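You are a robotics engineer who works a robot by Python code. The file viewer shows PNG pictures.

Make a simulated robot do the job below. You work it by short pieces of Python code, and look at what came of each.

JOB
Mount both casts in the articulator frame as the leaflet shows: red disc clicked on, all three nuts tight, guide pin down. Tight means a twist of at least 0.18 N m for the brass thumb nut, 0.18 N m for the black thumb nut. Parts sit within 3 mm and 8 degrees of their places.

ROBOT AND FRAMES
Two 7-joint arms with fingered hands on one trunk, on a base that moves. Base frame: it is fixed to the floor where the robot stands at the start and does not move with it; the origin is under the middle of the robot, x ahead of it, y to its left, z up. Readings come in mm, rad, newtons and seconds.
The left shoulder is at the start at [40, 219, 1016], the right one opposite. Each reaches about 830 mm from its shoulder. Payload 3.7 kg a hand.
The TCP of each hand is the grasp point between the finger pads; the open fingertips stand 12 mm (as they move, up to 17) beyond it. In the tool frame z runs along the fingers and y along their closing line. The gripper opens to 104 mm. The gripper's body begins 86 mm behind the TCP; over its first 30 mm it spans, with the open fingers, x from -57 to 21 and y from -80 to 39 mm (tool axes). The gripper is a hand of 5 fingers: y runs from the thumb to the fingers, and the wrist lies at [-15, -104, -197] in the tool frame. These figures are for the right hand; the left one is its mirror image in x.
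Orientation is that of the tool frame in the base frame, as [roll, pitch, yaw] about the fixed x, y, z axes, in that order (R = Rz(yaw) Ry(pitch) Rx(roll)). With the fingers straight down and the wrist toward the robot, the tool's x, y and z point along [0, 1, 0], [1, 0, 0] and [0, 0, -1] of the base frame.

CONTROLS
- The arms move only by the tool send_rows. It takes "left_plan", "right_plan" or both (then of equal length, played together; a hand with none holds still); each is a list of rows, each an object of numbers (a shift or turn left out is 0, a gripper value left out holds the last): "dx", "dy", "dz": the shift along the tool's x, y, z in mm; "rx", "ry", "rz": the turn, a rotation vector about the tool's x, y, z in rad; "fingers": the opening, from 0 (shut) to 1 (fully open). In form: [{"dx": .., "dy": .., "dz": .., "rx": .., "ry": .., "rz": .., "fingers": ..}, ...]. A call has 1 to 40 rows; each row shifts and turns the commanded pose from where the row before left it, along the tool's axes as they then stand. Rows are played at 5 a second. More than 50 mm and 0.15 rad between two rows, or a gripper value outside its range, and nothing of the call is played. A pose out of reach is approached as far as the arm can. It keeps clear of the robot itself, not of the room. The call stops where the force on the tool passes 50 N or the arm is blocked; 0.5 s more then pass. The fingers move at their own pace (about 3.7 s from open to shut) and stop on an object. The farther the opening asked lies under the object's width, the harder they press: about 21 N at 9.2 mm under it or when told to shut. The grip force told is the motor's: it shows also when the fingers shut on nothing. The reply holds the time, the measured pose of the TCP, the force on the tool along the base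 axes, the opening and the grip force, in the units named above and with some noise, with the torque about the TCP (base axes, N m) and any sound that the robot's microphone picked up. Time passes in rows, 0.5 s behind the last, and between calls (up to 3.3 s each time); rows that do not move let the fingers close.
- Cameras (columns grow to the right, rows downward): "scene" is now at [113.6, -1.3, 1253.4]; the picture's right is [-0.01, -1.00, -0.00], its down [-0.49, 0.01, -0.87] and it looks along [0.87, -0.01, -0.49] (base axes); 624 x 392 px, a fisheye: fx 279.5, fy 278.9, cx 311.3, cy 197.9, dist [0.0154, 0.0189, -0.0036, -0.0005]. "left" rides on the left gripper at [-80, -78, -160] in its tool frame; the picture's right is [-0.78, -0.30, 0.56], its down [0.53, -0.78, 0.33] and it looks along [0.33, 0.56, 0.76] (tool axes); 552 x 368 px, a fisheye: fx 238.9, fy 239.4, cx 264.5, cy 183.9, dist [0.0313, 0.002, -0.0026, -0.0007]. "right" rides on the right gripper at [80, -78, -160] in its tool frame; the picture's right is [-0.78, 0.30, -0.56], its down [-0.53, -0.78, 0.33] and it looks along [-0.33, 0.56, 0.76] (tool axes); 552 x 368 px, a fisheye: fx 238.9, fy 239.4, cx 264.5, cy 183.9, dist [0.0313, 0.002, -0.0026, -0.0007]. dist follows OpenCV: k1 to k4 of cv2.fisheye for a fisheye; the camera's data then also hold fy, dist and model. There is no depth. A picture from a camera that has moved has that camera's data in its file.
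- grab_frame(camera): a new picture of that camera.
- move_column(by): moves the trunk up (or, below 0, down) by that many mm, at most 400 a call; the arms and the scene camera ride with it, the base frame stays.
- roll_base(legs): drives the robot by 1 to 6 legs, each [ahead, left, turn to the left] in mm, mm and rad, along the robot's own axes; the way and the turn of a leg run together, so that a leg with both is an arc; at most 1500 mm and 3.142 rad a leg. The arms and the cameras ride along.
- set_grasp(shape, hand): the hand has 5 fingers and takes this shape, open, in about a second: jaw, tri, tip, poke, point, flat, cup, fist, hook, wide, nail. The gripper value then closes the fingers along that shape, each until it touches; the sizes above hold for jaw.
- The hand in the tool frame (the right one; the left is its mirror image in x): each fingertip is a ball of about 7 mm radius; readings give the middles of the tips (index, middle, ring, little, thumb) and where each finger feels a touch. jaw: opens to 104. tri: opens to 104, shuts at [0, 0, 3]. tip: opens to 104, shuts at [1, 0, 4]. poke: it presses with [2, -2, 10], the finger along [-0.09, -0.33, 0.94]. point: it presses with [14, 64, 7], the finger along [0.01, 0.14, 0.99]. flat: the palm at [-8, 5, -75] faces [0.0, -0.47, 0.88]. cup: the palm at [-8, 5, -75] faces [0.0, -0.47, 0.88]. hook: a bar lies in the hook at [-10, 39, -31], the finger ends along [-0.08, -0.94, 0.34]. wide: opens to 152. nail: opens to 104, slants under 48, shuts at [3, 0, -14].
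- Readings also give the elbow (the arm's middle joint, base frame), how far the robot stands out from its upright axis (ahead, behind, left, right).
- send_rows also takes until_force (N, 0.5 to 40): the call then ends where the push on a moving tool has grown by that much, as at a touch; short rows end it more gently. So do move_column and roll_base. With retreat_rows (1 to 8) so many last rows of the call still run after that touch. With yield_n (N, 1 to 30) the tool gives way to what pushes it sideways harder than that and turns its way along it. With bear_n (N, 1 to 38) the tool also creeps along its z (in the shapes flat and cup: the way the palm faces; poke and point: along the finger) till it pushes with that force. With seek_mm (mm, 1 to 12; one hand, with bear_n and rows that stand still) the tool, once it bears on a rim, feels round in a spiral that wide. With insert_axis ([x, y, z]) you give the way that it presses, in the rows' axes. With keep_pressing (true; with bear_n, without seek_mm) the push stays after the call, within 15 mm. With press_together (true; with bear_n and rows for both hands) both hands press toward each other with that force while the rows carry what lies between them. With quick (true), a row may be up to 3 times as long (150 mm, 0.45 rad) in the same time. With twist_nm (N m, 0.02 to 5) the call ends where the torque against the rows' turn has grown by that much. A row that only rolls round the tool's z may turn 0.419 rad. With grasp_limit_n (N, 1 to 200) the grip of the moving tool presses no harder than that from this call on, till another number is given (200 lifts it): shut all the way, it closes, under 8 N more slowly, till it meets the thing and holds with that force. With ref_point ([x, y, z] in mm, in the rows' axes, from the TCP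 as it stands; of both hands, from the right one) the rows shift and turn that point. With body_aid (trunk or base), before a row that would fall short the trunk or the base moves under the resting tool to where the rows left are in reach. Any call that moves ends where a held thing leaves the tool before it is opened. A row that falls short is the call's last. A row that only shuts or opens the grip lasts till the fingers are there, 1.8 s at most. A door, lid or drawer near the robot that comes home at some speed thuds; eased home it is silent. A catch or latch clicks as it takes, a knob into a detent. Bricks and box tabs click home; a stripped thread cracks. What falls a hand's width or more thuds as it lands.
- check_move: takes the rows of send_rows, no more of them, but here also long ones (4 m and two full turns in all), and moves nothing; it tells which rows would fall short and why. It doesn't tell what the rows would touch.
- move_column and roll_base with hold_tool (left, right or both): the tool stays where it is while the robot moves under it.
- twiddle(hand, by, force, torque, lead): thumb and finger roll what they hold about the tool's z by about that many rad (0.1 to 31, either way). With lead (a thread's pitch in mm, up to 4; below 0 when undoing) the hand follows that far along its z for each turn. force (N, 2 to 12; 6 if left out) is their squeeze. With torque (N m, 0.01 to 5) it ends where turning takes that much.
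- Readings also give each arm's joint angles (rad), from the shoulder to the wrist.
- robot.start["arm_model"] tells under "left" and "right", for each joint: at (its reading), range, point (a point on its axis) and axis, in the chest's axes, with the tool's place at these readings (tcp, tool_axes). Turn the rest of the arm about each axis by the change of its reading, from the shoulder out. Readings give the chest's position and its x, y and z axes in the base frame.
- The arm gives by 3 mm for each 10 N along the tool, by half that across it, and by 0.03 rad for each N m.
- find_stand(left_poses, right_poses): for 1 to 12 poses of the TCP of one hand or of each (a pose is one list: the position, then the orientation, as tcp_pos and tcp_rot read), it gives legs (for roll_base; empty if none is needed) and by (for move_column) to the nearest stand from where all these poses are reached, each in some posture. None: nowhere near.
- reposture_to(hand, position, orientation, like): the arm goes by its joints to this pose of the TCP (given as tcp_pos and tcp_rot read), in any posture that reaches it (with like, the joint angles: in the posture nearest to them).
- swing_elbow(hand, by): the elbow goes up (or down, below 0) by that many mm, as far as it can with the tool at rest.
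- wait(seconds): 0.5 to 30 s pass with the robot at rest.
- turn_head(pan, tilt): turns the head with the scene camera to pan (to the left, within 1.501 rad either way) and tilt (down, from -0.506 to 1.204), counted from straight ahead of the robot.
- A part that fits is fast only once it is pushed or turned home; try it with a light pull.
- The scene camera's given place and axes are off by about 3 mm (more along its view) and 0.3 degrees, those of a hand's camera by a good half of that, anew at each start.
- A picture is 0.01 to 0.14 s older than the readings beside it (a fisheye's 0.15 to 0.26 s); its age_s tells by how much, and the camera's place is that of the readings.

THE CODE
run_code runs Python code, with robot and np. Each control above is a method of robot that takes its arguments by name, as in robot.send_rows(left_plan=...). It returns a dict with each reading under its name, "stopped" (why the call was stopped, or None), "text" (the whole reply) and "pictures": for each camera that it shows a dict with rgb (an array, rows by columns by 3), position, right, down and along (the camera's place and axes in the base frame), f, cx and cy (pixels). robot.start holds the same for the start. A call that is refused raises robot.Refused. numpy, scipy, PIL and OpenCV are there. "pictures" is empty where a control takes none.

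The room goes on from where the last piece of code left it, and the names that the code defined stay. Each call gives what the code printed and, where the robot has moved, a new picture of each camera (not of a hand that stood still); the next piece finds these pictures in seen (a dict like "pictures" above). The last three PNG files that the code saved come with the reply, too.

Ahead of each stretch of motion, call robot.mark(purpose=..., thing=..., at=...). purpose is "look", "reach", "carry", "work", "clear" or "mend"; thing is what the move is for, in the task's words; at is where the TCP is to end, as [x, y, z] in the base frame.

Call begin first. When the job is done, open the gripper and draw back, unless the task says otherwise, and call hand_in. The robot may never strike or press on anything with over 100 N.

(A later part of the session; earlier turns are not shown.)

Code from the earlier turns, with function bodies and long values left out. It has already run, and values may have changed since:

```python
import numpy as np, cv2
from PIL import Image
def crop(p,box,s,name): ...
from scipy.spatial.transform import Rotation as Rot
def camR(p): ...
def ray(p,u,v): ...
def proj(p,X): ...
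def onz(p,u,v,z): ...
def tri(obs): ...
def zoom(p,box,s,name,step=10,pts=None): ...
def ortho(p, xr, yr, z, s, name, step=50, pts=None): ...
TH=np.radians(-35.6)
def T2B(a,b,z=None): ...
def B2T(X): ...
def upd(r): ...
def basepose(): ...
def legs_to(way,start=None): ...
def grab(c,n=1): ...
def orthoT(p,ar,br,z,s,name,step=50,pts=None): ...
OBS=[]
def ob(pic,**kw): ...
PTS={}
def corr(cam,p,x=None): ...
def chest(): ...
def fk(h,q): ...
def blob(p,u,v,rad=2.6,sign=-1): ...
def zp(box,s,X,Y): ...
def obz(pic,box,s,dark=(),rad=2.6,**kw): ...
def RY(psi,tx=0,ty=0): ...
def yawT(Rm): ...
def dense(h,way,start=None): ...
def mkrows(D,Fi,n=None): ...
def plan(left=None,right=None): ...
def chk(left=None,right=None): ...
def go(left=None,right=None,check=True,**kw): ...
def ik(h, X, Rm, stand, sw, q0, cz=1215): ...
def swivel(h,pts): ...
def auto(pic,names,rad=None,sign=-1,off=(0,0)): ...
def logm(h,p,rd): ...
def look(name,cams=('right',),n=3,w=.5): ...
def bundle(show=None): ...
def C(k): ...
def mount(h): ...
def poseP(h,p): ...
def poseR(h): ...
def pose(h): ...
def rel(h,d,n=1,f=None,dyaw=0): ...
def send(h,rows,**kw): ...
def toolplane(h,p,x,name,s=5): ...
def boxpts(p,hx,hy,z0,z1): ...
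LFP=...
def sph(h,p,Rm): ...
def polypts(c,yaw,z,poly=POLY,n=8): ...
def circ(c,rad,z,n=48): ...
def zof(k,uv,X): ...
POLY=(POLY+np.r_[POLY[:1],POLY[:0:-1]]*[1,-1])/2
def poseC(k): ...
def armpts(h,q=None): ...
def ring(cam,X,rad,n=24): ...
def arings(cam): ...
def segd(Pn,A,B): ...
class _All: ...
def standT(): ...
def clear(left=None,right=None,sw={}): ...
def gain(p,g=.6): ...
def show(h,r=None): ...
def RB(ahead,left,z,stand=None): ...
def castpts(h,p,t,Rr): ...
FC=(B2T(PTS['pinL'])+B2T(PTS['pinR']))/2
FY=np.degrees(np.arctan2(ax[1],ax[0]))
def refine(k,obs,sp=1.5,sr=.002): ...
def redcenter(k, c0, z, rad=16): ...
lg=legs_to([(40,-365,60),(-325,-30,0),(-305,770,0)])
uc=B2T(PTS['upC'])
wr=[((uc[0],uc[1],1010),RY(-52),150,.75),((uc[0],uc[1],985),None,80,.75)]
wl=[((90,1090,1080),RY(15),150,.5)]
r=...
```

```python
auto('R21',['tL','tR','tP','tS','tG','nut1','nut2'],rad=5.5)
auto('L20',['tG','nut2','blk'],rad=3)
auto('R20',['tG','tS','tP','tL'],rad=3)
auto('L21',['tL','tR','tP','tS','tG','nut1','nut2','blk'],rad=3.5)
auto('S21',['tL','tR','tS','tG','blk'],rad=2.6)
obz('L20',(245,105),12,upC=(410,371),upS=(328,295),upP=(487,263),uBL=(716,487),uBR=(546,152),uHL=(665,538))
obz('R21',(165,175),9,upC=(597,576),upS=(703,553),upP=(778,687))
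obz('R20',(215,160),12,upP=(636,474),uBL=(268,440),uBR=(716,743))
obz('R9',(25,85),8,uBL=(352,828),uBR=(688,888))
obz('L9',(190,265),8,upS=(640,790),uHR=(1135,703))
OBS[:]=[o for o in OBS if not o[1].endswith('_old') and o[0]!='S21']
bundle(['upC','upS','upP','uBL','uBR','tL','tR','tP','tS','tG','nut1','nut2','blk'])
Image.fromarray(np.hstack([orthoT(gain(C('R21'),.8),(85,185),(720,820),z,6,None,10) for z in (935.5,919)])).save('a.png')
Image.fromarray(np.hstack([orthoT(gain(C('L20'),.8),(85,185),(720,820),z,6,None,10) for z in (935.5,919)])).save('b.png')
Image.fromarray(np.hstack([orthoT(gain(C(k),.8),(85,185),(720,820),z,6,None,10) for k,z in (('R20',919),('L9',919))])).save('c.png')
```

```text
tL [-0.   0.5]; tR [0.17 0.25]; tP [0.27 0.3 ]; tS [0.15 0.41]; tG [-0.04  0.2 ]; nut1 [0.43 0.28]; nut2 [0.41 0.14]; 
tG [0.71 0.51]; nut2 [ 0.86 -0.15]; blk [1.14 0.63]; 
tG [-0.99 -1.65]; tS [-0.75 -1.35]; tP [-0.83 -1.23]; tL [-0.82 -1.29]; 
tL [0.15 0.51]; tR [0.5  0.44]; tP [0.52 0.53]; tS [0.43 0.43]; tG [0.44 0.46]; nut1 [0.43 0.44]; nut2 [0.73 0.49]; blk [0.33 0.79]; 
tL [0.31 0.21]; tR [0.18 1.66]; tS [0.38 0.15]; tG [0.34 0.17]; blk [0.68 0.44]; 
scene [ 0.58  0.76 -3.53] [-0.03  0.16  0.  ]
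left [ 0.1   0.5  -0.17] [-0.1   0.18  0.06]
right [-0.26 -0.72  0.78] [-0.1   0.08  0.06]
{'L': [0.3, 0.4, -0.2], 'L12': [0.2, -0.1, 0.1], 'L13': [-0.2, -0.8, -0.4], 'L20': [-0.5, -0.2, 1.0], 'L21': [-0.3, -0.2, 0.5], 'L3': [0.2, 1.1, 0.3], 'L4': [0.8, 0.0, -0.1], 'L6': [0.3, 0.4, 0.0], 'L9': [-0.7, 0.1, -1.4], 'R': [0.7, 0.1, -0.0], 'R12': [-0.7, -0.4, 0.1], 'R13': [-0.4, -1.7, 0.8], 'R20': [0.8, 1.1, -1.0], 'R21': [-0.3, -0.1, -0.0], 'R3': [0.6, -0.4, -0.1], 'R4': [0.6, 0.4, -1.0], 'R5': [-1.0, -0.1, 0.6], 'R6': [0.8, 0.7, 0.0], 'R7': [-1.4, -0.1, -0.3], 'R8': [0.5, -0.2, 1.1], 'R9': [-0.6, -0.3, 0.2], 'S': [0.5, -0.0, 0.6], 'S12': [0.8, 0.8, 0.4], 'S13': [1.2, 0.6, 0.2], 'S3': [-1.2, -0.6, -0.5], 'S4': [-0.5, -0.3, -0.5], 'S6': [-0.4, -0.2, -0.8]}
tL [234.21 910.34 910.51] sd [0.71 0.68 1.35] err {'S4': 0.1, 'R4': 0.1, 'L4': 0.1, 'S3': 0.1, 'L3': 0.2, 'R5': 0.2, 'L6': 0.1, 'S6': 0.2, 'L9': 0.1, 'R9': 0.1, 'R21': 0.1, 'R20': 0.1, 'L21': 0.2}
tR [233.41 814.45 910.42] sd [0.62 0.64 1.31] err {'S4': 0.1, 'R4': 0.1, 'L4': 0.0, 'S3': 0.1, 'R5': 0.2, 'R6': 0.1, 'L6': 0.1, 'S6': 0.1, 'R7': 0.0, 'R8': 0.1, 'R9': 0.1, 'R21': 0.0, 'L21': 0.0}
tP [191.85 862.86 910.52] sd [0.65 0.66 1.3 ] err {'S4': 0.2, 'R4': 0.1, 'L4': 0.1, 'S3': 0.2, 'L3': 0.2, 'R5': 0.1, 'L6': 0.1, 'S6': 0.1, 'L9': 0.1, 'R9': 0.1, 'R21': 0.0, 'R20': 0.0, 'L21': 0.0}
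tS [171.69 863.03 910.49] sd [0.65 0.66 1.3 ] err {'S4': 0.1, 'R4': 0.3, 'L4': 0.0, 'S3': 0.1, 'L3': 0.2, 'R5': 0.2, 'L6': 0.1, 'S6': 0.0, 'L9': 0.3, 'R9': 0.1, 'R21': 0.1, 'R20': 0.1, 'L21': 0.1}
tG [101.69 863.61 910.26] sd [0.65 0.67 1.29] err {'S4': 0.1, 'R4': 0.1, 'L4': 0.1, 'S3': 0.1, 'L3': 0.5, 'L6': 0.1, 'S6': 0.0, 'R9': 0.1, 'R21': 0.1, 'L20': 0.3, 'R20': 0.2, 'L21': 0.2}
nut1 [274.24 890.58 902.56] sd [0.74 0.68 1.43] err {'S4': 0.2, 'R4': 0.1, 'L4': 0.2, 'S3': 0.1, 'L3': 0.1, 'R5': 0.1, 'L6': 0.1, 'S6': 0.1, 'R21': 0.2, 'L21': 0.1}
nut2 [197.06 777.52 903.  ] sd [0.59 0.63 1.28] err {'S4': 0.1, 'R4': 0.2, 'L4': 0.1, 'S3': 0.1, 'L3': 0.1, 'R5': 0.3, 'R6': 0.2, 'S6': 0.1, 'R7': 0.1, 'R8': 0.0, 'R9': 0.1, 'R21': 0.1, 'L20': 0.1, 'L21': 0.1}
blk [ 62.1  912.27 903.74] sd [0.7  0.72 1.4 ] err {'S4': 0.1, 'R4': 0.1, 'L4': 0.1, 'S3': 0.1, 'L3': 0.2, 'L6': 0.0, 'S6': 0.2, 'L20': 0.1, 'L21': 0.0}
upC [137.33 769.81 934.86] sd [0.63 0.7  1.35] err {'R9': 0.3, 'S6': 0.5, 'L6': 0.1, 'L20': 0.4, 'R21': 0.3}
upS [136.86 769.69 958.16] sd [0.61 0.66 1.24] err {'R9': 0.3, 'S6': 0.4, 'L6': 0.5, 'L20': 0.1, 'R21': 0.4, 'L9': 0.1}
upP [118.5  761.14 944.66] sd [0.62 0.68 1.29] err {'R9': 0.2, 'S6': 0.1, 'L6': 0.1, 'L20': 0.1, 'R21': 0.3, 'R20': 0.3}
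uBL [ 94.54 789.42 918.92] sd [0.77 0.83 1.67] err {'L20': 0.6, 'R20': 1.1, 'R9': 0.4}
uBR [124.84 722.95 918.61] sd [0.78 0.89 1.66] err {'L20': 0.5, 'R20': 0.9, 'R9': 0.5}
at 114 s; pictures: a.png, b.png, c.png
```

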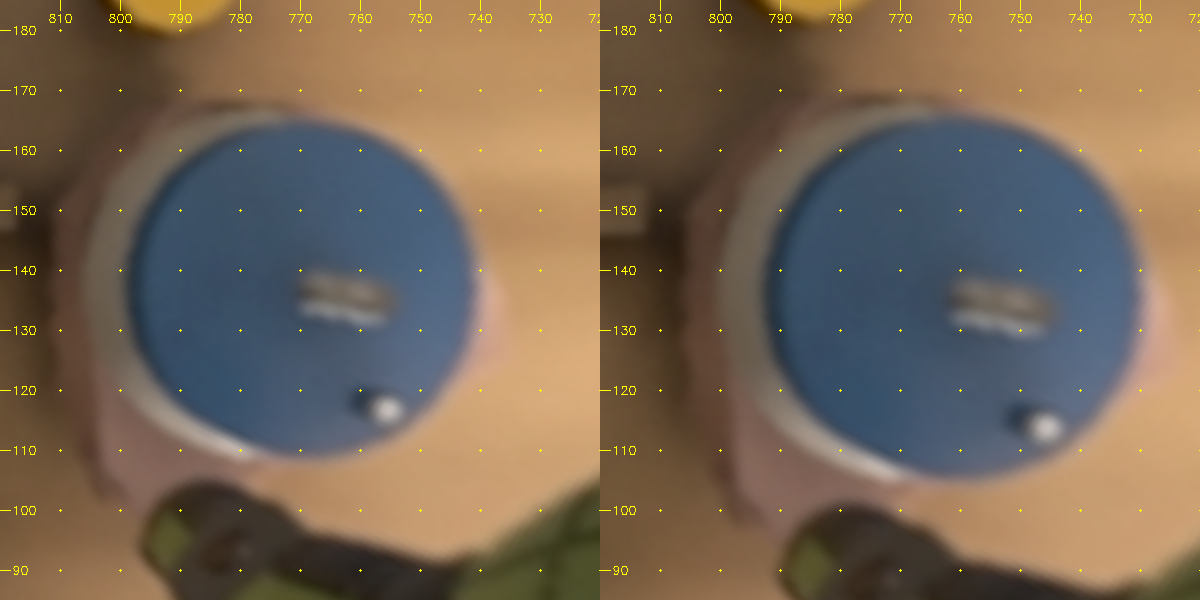

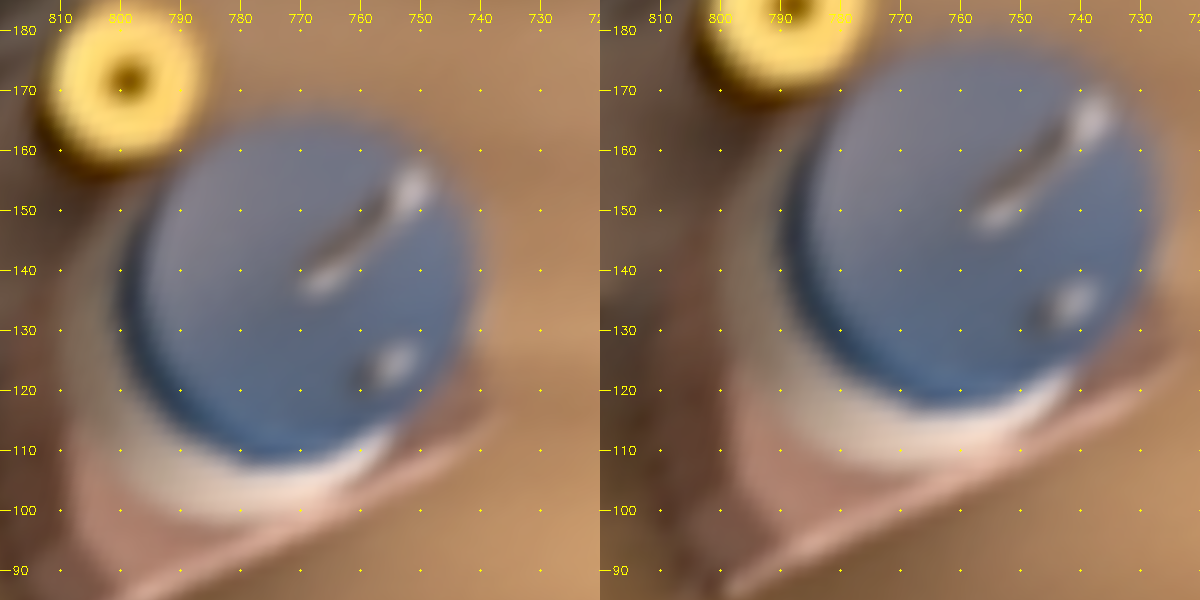

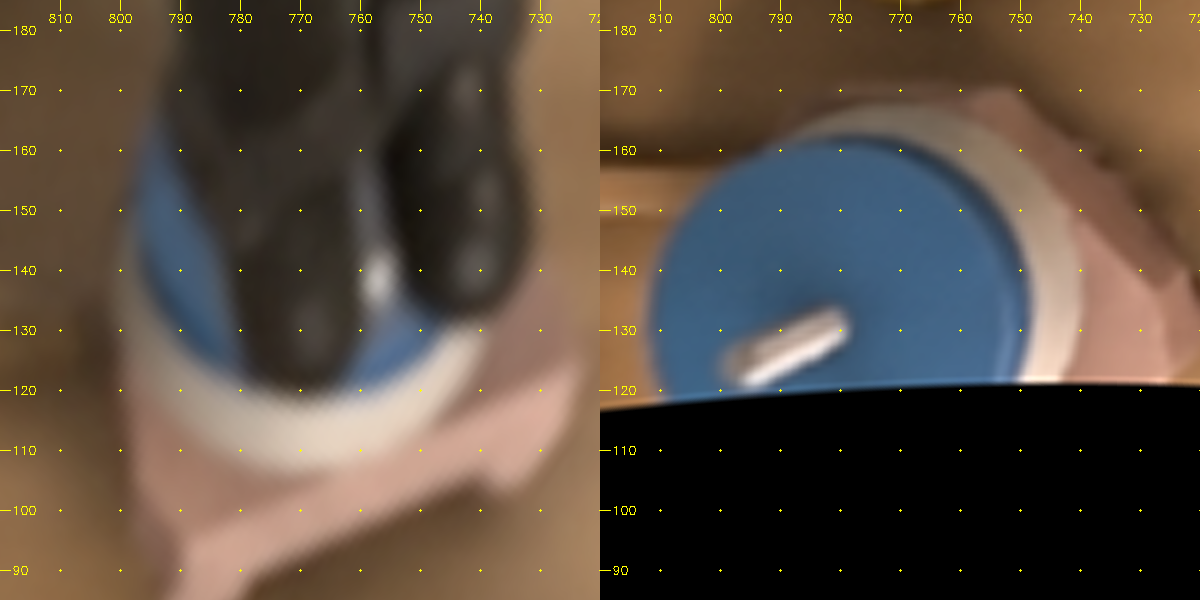

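```python
UC=np.array([137.1,769.7,935.3]); UY=204.6
p=B2T(poseC('R21')[0]); d=np.array([UC[0]-.6,UC[1]+.6,933])-p; q=B2T(pose('right')[0])+d; print(d)
r=go(None,[((q[0],q[1],960),RY(-46),60,.7),(q,None,50)])
look('22',('right',))
auto('R22',['tL','tR','tP','tS','tG','nut1','nut2'],rad=7)
refine('R22',[(PTS[o[1]],o[2:]) for o in OBS if o[0]=='R22'])
print(B2T(poseC('R22')[0]))
r=send('right',[{'fingers':.6},{'fingers':.36},{},{}]); print(r['right_fingertips'])
robot.mark(purpose="carry",thing="pink upper cast",at=T2B(469.6,216,986).tolist())
r=send('right',rel('right',[0,0,24],3)); print(r['right_fingertips'])
look('23',('right',))
def uppts(c,yaw):
    u=np.array([np.cos(np.radians(yaw)),np.sin(np.radians(yaw))])
    return np.vstack([circ(c,28,c[2]),circ(c,30.5,c[2]-16.3),polypts(c[:2],yaw,c[2]-16.3,POLY),circ(c,3,c[2]+23,10),circ(c[:2]+20*u,2.5,c[2]+9,8)])
U22=proj(C('R22'),uppts(UC,UY))
zoom(gain(R22,.8),(195,165,325,295),7,'a.png',10,U22); zoom(gain(R23,.8),(195,165,325,295),7,'b.png',10,U22)
```

```text
[ -1.57   1.57 -52.  ]
right T [138.19 770.63 931.53] read [137.36 769.96 931.9 ] yaw -46.03 tilt [-0.09  0.07] F [ 0.36  0.01 -0.7 ] M [ 0.01  0.01 -0.01] open 72.4 grip 0.0 
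   q [1.726, 0.059, -2.03, 1.7, -1.881, 1.613, -0.646] elbow [  39.  572. 1257.]
   stopped: None t 116.0 {"right joints allow a turn about the tool's z of": [4.189, -1.745]}
tL [ 0.03 -0.58]; tR [-0.43 -0.64]; tP [-0.42 -0.66]; tS [-0.45 -0.7 ]; tG [-0.65 -0.78]; nut1 [ 0.12 -0.51]; nut2 [-0.15 -0.46]; 
R22 shift [-0.6  -0.21  0.24] res [[-0.1, -0.1], [0.2, 0.1], [0.1, -0.0], [0.1, -0.0], [0.1, 0.0], [-0.2, 0.0], [-0.2, -0.0]]
[137.25 770.68 931.85]
right T [137.06 770.84 932.23] read [137.07 770.37 932.4 ] yaw -46.02 tilt [-0.18  0.01] F [-1.01 -1.34  1.8 ] M [-0.07 -0.05 -0.03] open 46.7 grip 21.0 
   q [1.726, 0.056, -2.03, 1.698, -1.881, 1.614, -0.646] elbow [  38.  570. 1260.]
   stopped: None t 119.2 {'right_mean force': [-0.02, 0.17, 0.59], 'right_touch': [[6.6, 29.2, 5.5], [-6.3, 29.4, 7.5], None, None, [0.7, -26.2, 3.5]], "right joints allow a turn about the tool's z of": [4.189, -1.745]}
[[9.2, 33.6, 4.3], [-8.2, 32.8, 3.6], [-25.9, -4.8, -65.0], [-37.1, -4.9, -70.7], [-0.5, -31.2, 3.2]]
right T [136.91 769.88 956.01] read [136.65 769.58 955.2 ] yaw -45.98 tilt [-0.12  0.04] F [-0.2  0.1 -1.5] M [ 0.05 -0.04  0.01] open 46.4 grip 20.7 
   q [1.77, 0.073, -1.997, 1.723, -1.845, 1.639, -0.665] elbow [  37.  563. 1270.]
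   stopped: None t 120.2 {'right_touch': [[6.7, 29.3, 4.9], [-7.4, 30.1, 6.3], None, None, [0.9, -25.9, 2.9]], "right joints allow a turn about the tool's z of": [4.189, -1.745]}
[[9.2, 33.6, 4.3], [-8.2, 32.8, 3.6], [-25.9, -4.8, -65.0], [-37.1, -4.7, -70.9], [-0.3, -29.7, 2.8]]
at 121 s; pictures: scene, right, a.png, b.png
```

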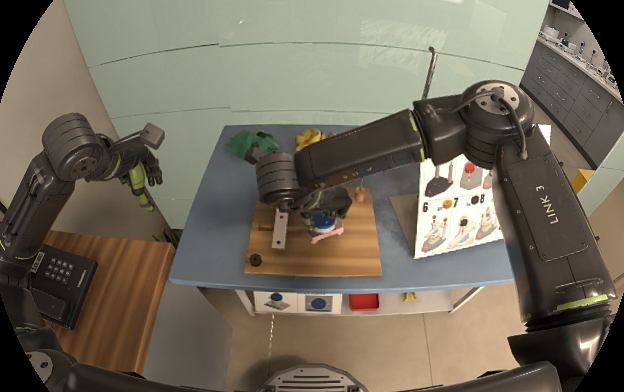

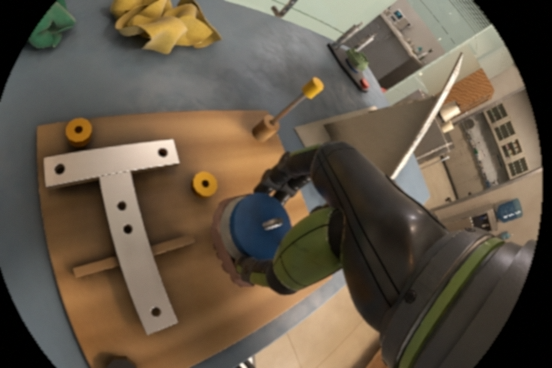

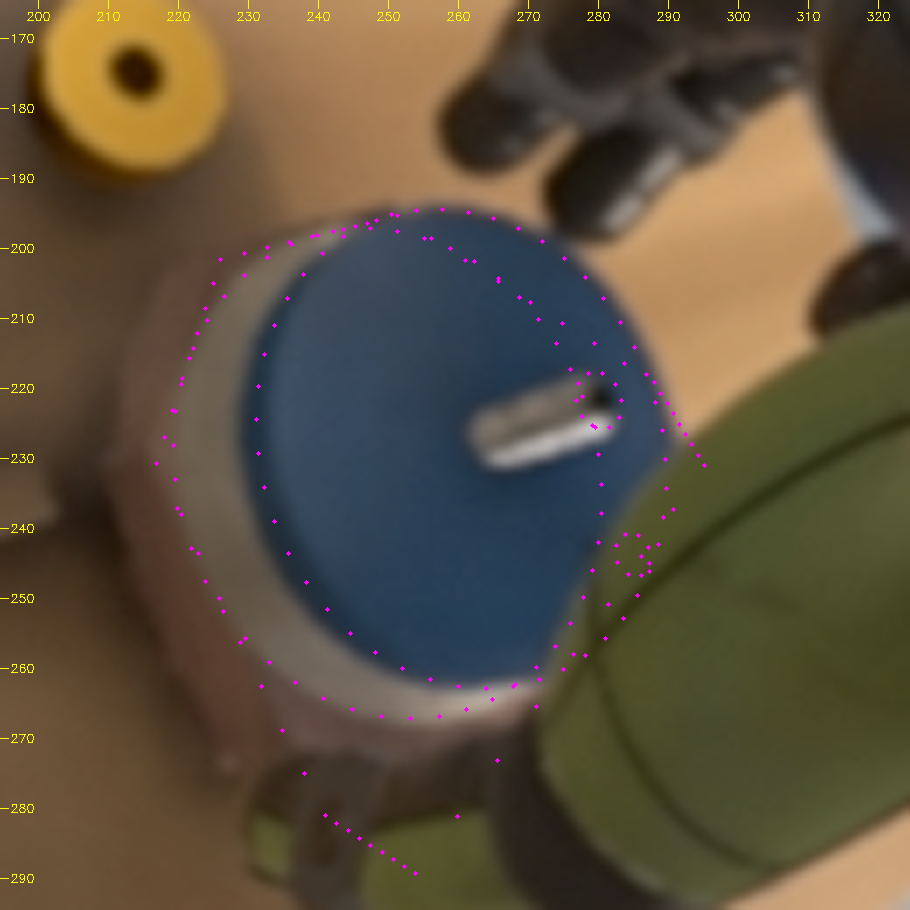

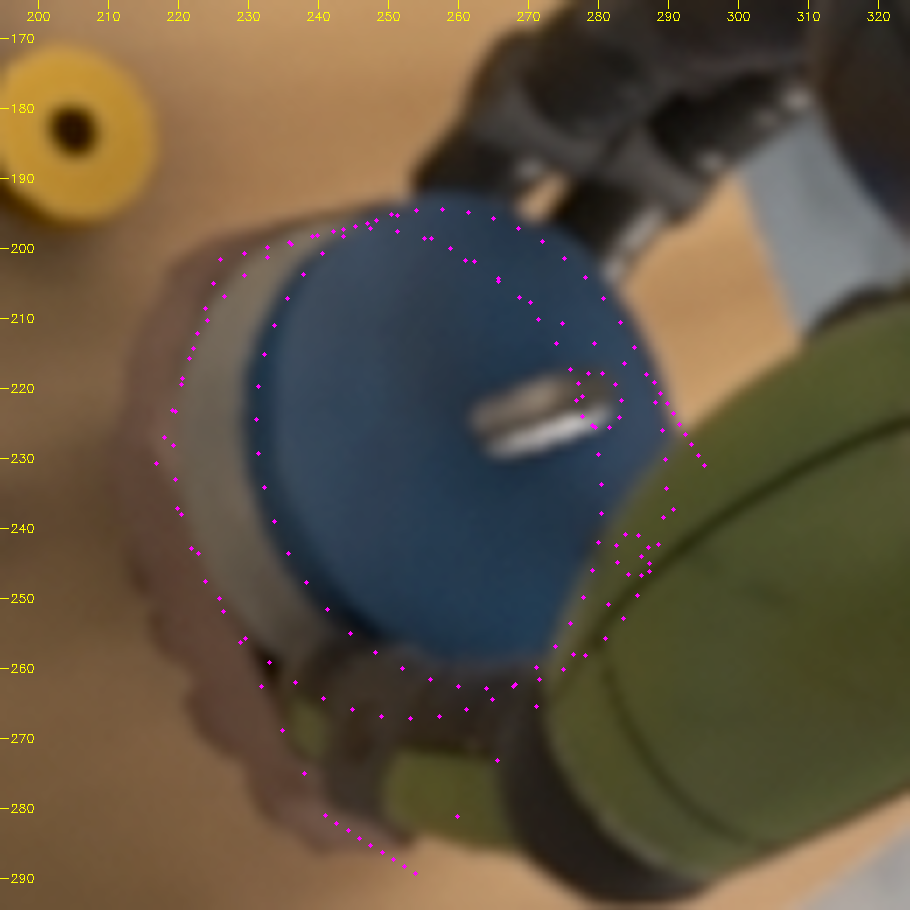

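```python
p=B2T(pose('right')[0]); hd=standT()[2]
wr=[(p+[-5,0,50],None,120),(RB(365,-190,1125),RY(hd+20),200)]
if clear(None,wr)>20:
    r=go(None,wr)
    robot.mark(purpose="reach",thing="T arm of the frame",at=T2B(198,863,910).tolist())
    r=upd(robot.roll_base(legs=legs_to([(-320,520,8)]))); print(r['stopped'],standT())
    wl=[((197,863,975),RY(89.6),150,.47),((197,863,945),None,70)]
    clear(wl,None,{'left':100}); chk(wl+[((197,863,910),None,50)])
```

```text
clearance {'left-leaf': (439, 0.0), 'left-glass': (807, 0.0), 'right-leaf': (79, 0.69), 'right-glass': (556, 0.0), 'hh': (99, 0.21)} swivel {'left': 64, 'right': 115}
right T [  51.27  602.85 1124.64] read [  51.66  602.96 1123.3 ] yaw 21.01 tilt [-0.02  0.28] F [-0.01 -0.5  -2.8 ] M [ 0.03 -0.    0.01] open 46.0 grip 19.2 
   q [2.203, 1.182, -1.806, 2.412, -1.662, 1.222, -2.194] elbow [-153.  280. 1298.]
   stopped: None t 124.0 {'right_touch': [[6.8, 29.2, 6.0], [-6.9, 28.9, 5.8], None, None, [0.6, -26.2, 3.7]], "right joints allow a turn about the tool's z of": [5.585, -0.524]}
None (np.float64(-321.9112911021498), np.float64(521.9624226521934), np.float64(7.926138495181238))
clearance {'left-leaf': (135, 1.0), 'left-glass': (484, 1.0), 'right-leaf': (98, 0.0), 'right-glass': (558, 0.0), 'hh': (292, 0.79)} swivel {'left': 100, 'right': 93}
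18 rows: ['every row is in reach']
at 126 s; pictures: scene, right, left
```

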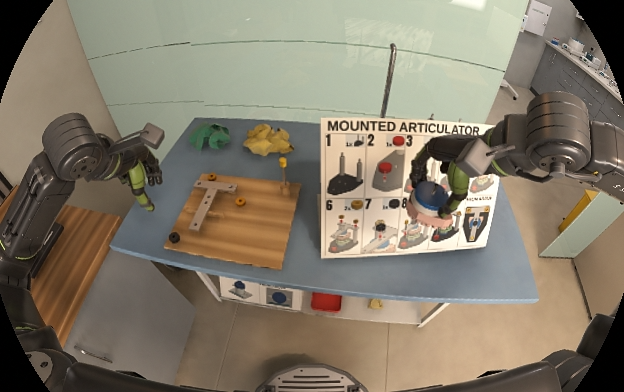

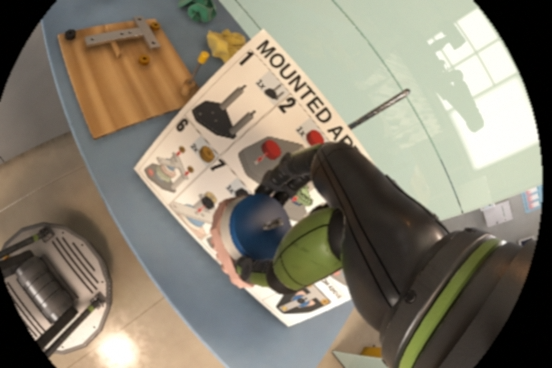

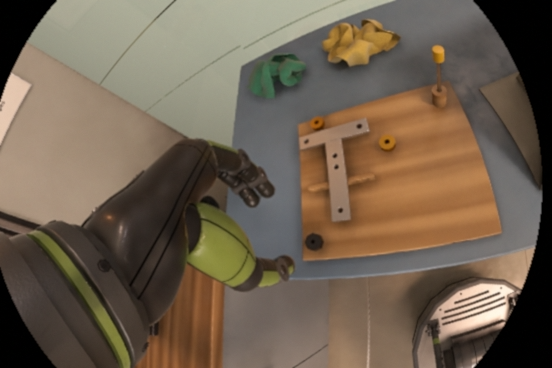

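```python
wl=[((199.5,863,975),RY(89.6),150,.45),((199.5,862.8,940),None,70)]
r=go(wl)
look('24',('left','right'))
auto('L24',['tL','tR','nut1','nut2'],rad=6.5)
refine('L24',[(PTS[o[1]],o[2:]) for o in OBS if o[0]=='L24'])
print(B2T(poseC('L24')[0]),B2T(C('L24')['position']),B2T(C('L9')['position']))
orthoT(gain(C('L24'),.8),(80,300),(780,940),910.5,5,'a.png',10)
orthoT(gain(C('L9'),.8),(120,240),(810,900),910.5,8,'b.png',10)
zoom(gain(R24,.8),(195,165,325,295),7,'c.png',10,U22)
```

```text
left T [199.45 866.43 939.97] read [199.65 863.51 939.7 ] yaw 89.64 tilt [-0.06 -0.01] F [ 0.01 -1.22  0.7 ] M [ 0.03  0.01 -0.03] open 46.0 grip 0.0 
   q [1.379, 0.536, -1.515, 1.349, 0.899, -1.883, 2.173] elbow [ -60.  930. 1165.]
   stopped: None t 130.4 {"left joints allow a turn about the tool's z of": [3.491, -1.047]}
tL [-0.07 -2.37]; tR [0. 0.]; nut1 [-0.8  -2.51]; nut2 [ 0.19 -3.01]; 
L24 shift [-0.82 -2.25  0.17] res [[-0.2, 0.0], [0.3, 0.0], [-0.1, -0.0]]
[198.56 863.94 939.92] [ 277.57  785.26 1099.38] [ 199.14  641.77 1145.91]
at 131 s; pictures: scene, left, a.png, b.png, c.png
```

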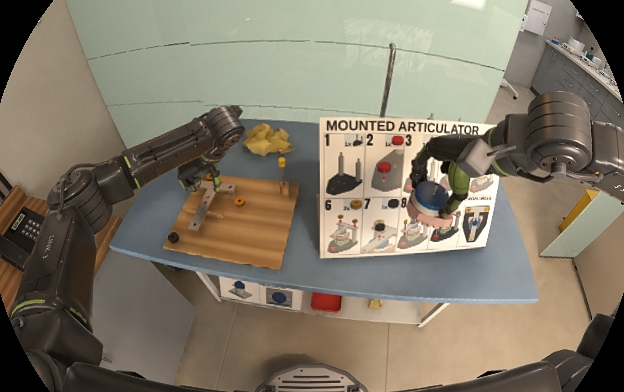

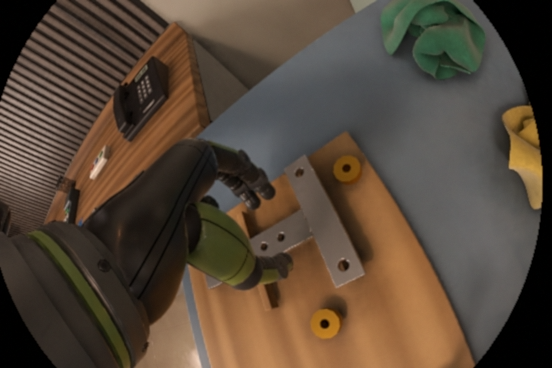

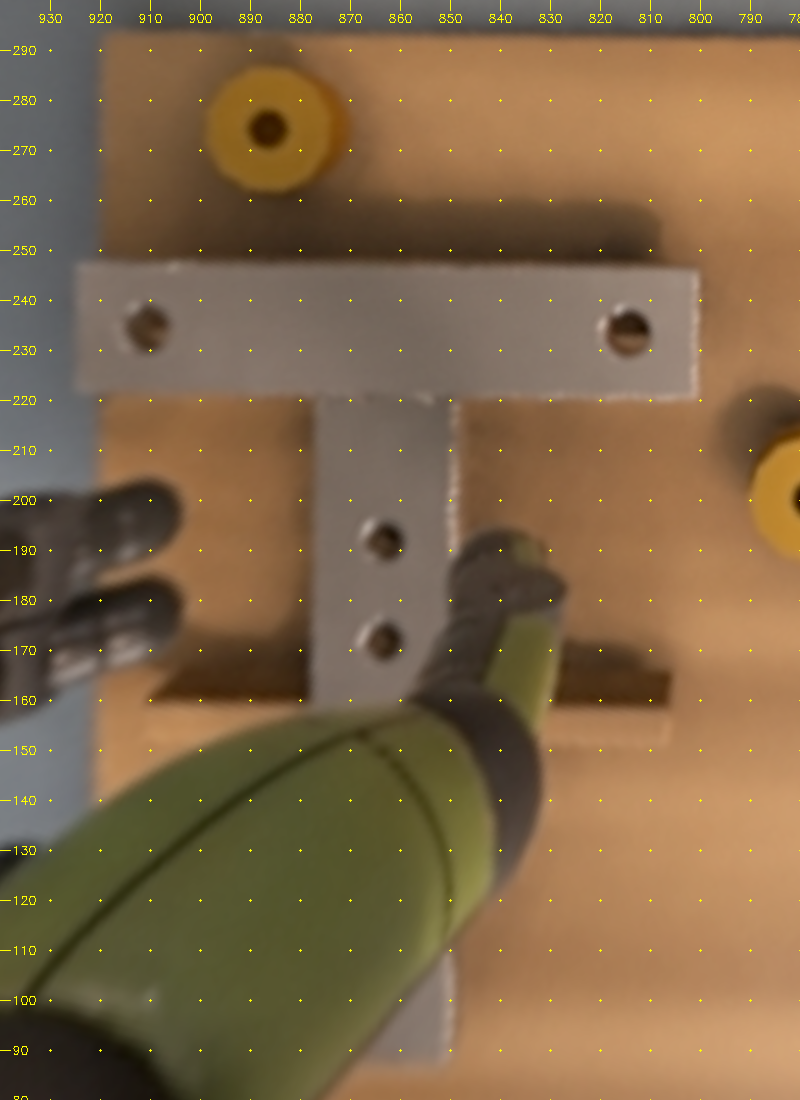

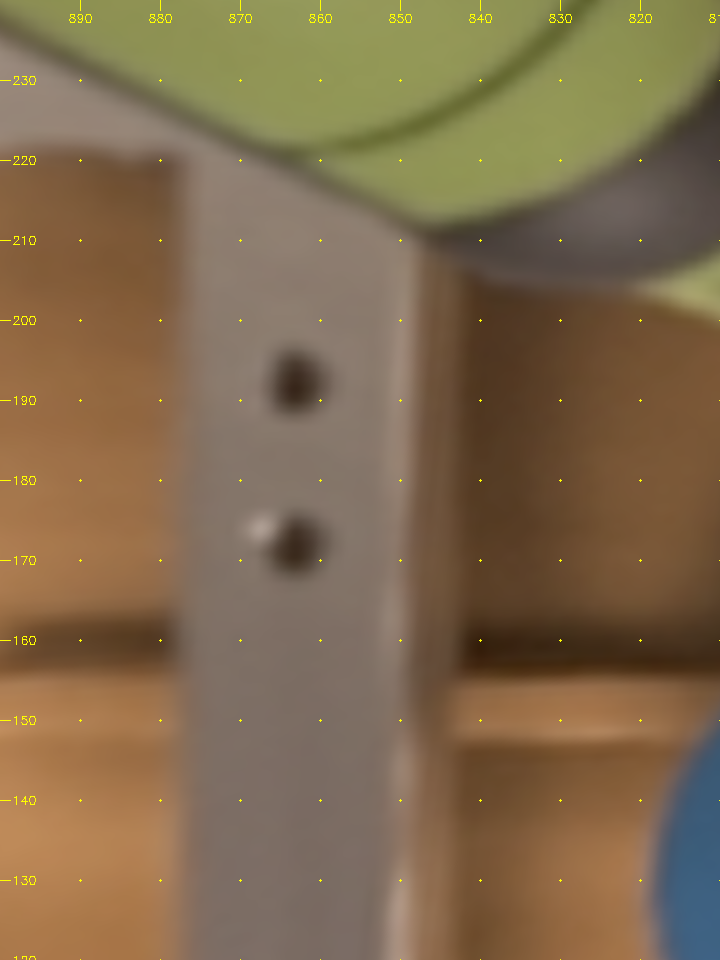

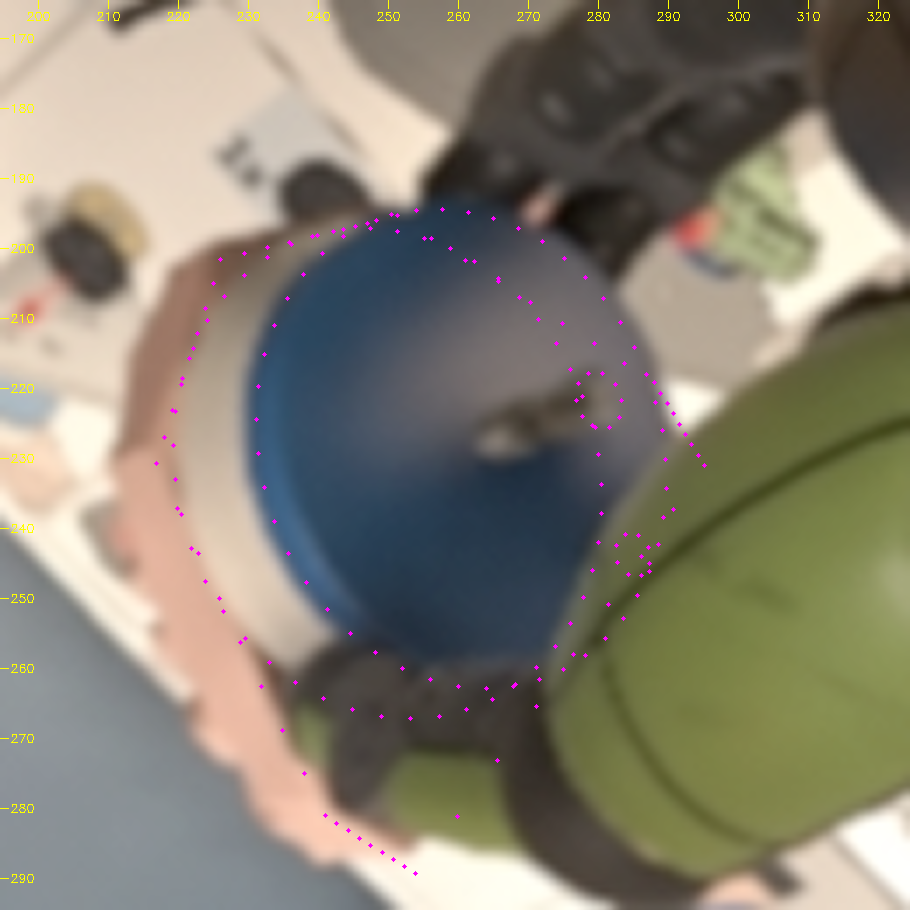

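```python
d=np.array([200.5,861.6,910.5])-B2T(poseC('L24')[0]); q=B2T(pose('left')[0])+d
r=go([(q+[0,0,15],None,50,.4),(q,None,40)])
r=send('left',[{'fingers':.3},{'fingers':.1},{},{}]); print(r['left_fingertips'])
robot.mark(purpose="carry",thing="T arm of the frame",at=T2B(498,215,997).tolist())
r=send('left',rel('left',[0,0,24],3)+[{},{}]); print(r['left_fingertips'])
look('25',('left','right','scene'),w=0)
auto('L25',['nut1','nut2'],rad=6.5)
refine('L25',[(PTS[o[1]],o[2:]) for o in OBS if o[0]=='L25'])
p=B2T(poseC('L25')[0]); print(p)
orthoT(gain(C('L25'),.8),(80,300),(780,940),p[2],5,'a.png',10)
zoom(gain(R25,.8),(70,5,180,75),9,'b.png',10,proj(C('R25'),np.array([PTS[n]+[0,0,24] for n in('tL','tR','tP','tS','tG')]+[PTS['nut2'],PTS['blk']])))
```

```text
left T [201.38 860.82 910.49] read [200.8  861.38 911.6 ] yaw 89.62 tilt [0.09 0.02] F [-0.3  -0.09  0.2 ] M [-0.   -0.01 -0.02] open 42.6 grip 0.1 
   q [1.33, 0.51, -1.525, 1.304, 0.867, -1.834, 2.185] elbow [ -60.  917. 1152.]
   stopped: None t 132.4 {"left joints allow a turn about the tool's z of": [3.491, -1.047]}
left T [201.36 860.87 910.42] read [200.8  861.38 911.5 ] yaw 89.59 tilt [0.07 0.  ] F [ 0.24 -0.69 -0.5 ] M [ 0.03 -0.   -0.04] open 21.9 grip 21.2 
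   q [1.33, 0.511, -1.525, 1.306, 0.866, -1.836, 2.185] elbow [ -59.  919. 1150.]
   stopped: None t 134.5 {'left_mean force': [0.08, 0.01, 0.08], 'left_touch': [[-8.2, 15.4, 4.2], [9.5, 13.8, 4.3], None, None, [-0.3, -12.6, 2.7]], "left joints allow a turn about the tool's z of": [3.491, -1.047]}
[[-8.3, 19.5, 4.4], [10.0, 18.8, 3.9], [25.3, -6.0, -62.7], [35.9, -6.5, -68.1], [-0.2, -18.9, 2.2]]
left T [202.28 861.73 935.24] read [201.24 860.59 936.4 ] yaw 89.68 tilt [ 0.02 -0.03] F [-0.3   0.77 -0.9 ] M [0.   0.   0.01] open 21.9 grip 20.9 
   q [1.363, 0.522, -1.501, 1.335, 0.881, -1.883, 2.171] elbow [ -61.  920. 1159.]
   stopped: None t 135.7 {'left_mean force': [0.23, 0.35, -1.16], 'left_touch': [[-8.2, 14.8, 4.0], [9.1, 15.6, 3.7], None, None, [0.3, -12.7, 3.8]], "left joints allow a turn about the tool's z of": [3.491, -1.047]}
[[-8.3, 19.5, 4.4], [9.1, 19.0, 4.0], [25.1, -5.0, -65.1], [37.2, -6.2, -70.1], [-0.2, -18.9, 2.2]]
nut1 [ 1.17 -1.7 ]; nut2 [ 2.41 -1.58]; 
L25 shift [-1.88 -0.61  0.34] res [[0.3, 0.0], [-0.3, -0.0]]
[200.36 861.13 935.6 ]
at 136 s; pictures: scene, left, a.png, b.png
```

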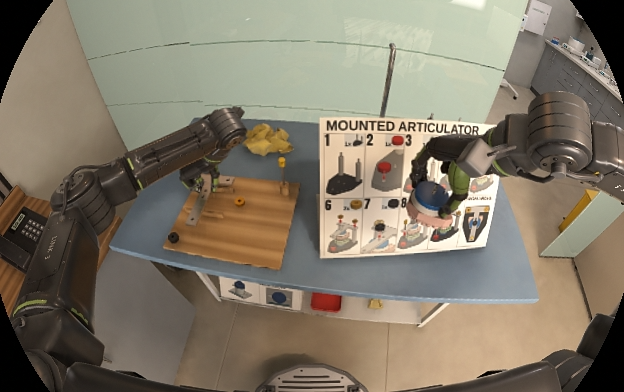

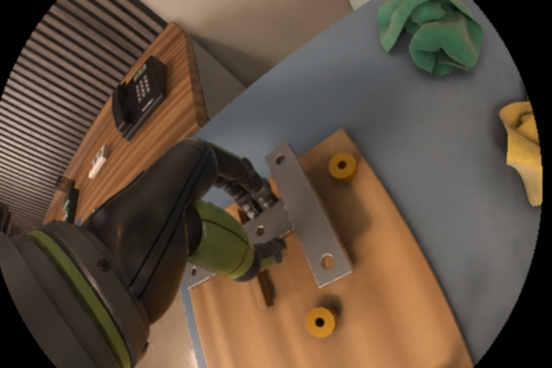

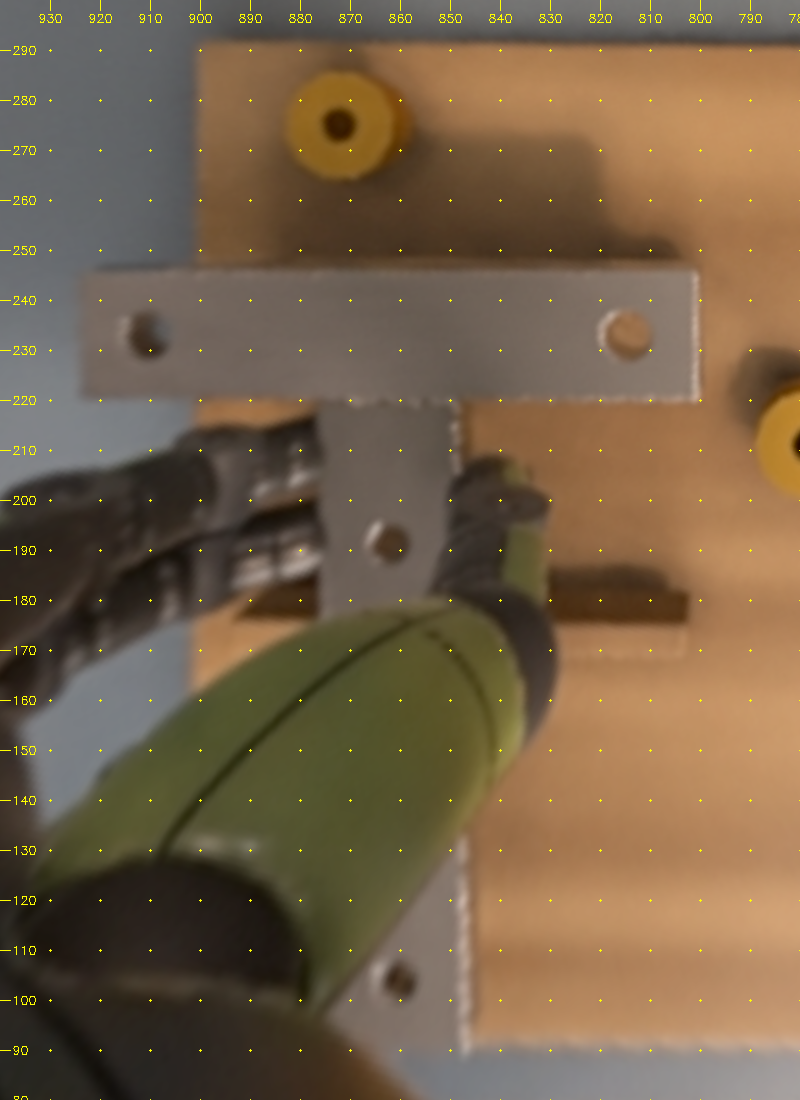

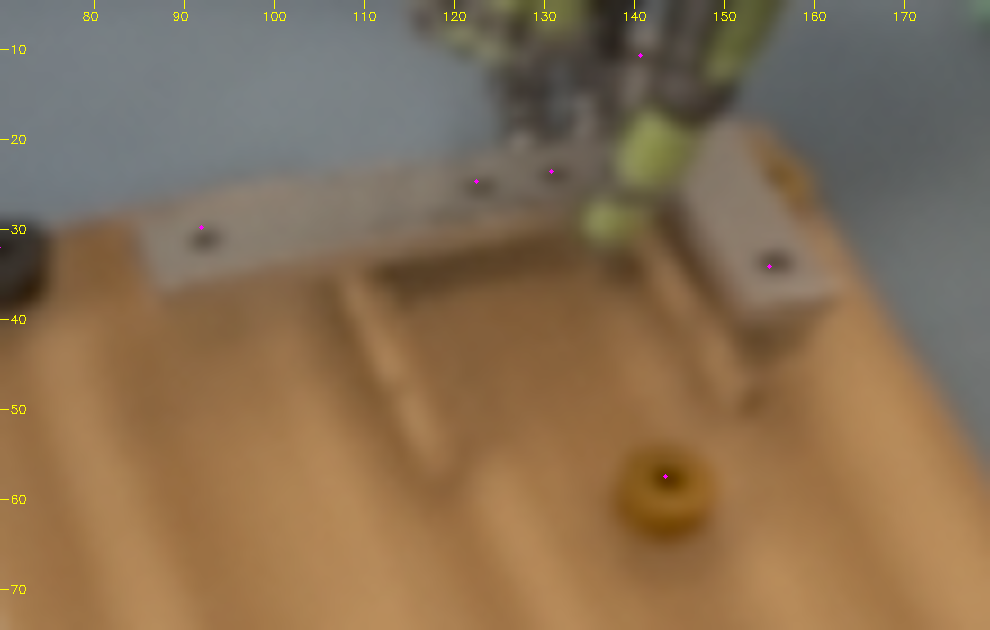

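```python
p=B2T(pose('left')[0]); hd=standT()[2]
wl=[(p+[0,0,45],None,110),(RB(385,190,1110),RY(hd+12),170)]
if clear(wl)>20:
    r=go(wl)
    robot.mark(purpose="carry",thing="pink upper cast",at=T2B(469.6,216,986).tolist())
    lg=legs_to([(-330,-30,4),(0,-350,60),(245,-332,76)]); print(lg)
    r=upd(robot.roll_base(legs=lg)); print(r['stopped'],standT())
    look('26',('scene','right','left')); show('left'); show('right')
```

```text
clearance {'left-leaf': (127, 0.46), 'left-glass': (479, 0.15), 'right-leaf': (97, 0.0), 'right-glass': (558, 0.0), 'hh': (198, 1.0)} swivel {'left': 85, 'right': 93}
left T [  30.43  762.63 1107.45] read [  31.58  762.25 1108.1 ] yaw 19.78 tilt [-0.1  -0.21] F [-0.95  0.3  -2.  ] M [-0.02 -0.01 -0.01] open 21.8 grip 21.2 
   q [1.923, 0.979, -1.564, 2.416, 1.276, -1.656, 1.606] elbow [-171. 1020. 1285.]
   stopped: None t 139.0 {'left_touch': [[-7.8, 14.5, 3.8], [9.2, 14.9, 4.1], None, None, [0.6, -13.0, 2.1]], "left joints allow a turn about the tool's z of": [4.363, -1.92]}
[[-65.3996821096443, -548.2427304101999, -0.06852404363020814], [114.79674879354958, -464.5186108480156, 0.9773843811168245], [108.82116770938552, -221.13494889393925, 0.2792526803190929]]
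None (np.float64(249.87904418531198), np.float64(-314.15499880956037), np.float64(77.54051060357627))
left T [ 148.52  104.28 1108.35] read [ 148.71  103.39 1107.6 ] yaw 89.01 tilt [-0.18 -0.21] F [-0.24 -0.17 -2.2 ] M [0.   0.03 0.  ] open 21.6 grip 20.7 
   q [1.923, 0.977, -1.566, 2.414, 1.274, -1.655, 1.606] elbow [-161.    8. 1287.]
right T [ 513.53    4.07 1124.01] read [ 512.85    3.62 1124.4 ] yaw 97.09 tilt [0.12 0.23] F [ 0.16  0.12 -1.1 ] M [ 0.01 -0.    0.01] open 46.0 grip 19.6 
   q [2.203, 1.182, -1.806, 2.41, -1.663, 1.222, -2.196] elbow [ 776. -274. 1298.]
at 147 s; pictures: scene, right, left
```

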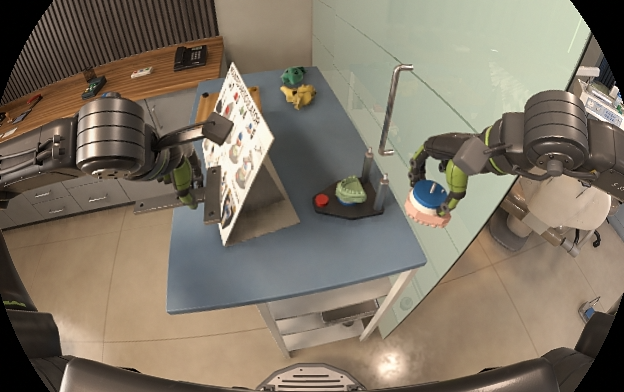

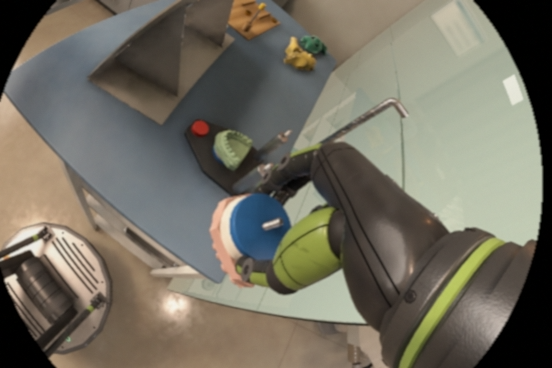

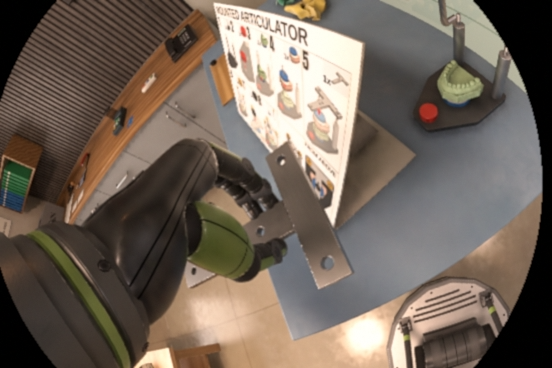

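```python
p22,R22m=poseC('R22'); UP_T=R22m.T@(T2B(*UC)-p22); UP_R=R22m.T@Rot.from_euler('z',TH+np.radians(UY)).as_matrix(); print(UP_T)
def upmodel():
    a=np.arange(48)*np.pi/24; c=lambda r_,z,x=0,s=1:np.c_[x+r_*np.cos(a),r_*np.sin(a),np.full(48,z)][::s]
    pl=np.array([np.r_[POLY[i]+(POLY[(i+1)%7]-POLY[i])*s,-16.3] for i in range(7) for s in np.arange(6)/6])
    return np.vstack([c(28,0),c(30.5,-16.3),pl,c(3,23,0,6),c(2.5,9,20,8)])
def upworld(k,t,Rr,M=None):
    p0,Rm=poseC(k); return ((upmodel() if M is None else M)@Rr.T+t)@Rm.T+p0
zoom(gain(R26,.8),(195,165,325,295),8,'a.png',10)
zoom(gain(S26,.8),(395,165,465,235),14,'b.png',10,proj(C('S26'),upworld('R26',UP_T+[0,1.3,0],UP_R)))
Rt=Rot.from_euler('z',TH+np.radians(FY)).as_matrix()@UP_R.T; pt=B2T(T2B(FC[0],FC[1],988)-Rt@UP_T); print(pt,yawT(Rt))
wr=[((470,190,1090),Rt,180),(pt+[0,0,60],None,120),(pt+[0,0,10],None,70)]
clear(None,wr); clear(None,wr,{'right':115}); chk(None,wr)
```

```text
[-0.86  0.62 -3.47]
[469.01 215.06 984.53] 109.39898163947827
clearance {'left-leaf': (94, 1.0), 'left-glass': (445, 1.0), 'right-leaf': (121, 0.97), 'right-glass': (19, 0.92), 'hh': (155, 0.38)} swivel {'left': 93, 'right': 93}
clearance {'left-leaf': (94, 1.0), 'left-glass': (445, 1.0), 'right-leaf': (121, 0.97), 'right-glass': (22, 1.0), 'hh': (155, 0.38)} swivel {'left': 93, 'right': 115}
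14 rows: ['every row is in reach']
at 147 s; pictures: scene, a.png, b.png
```

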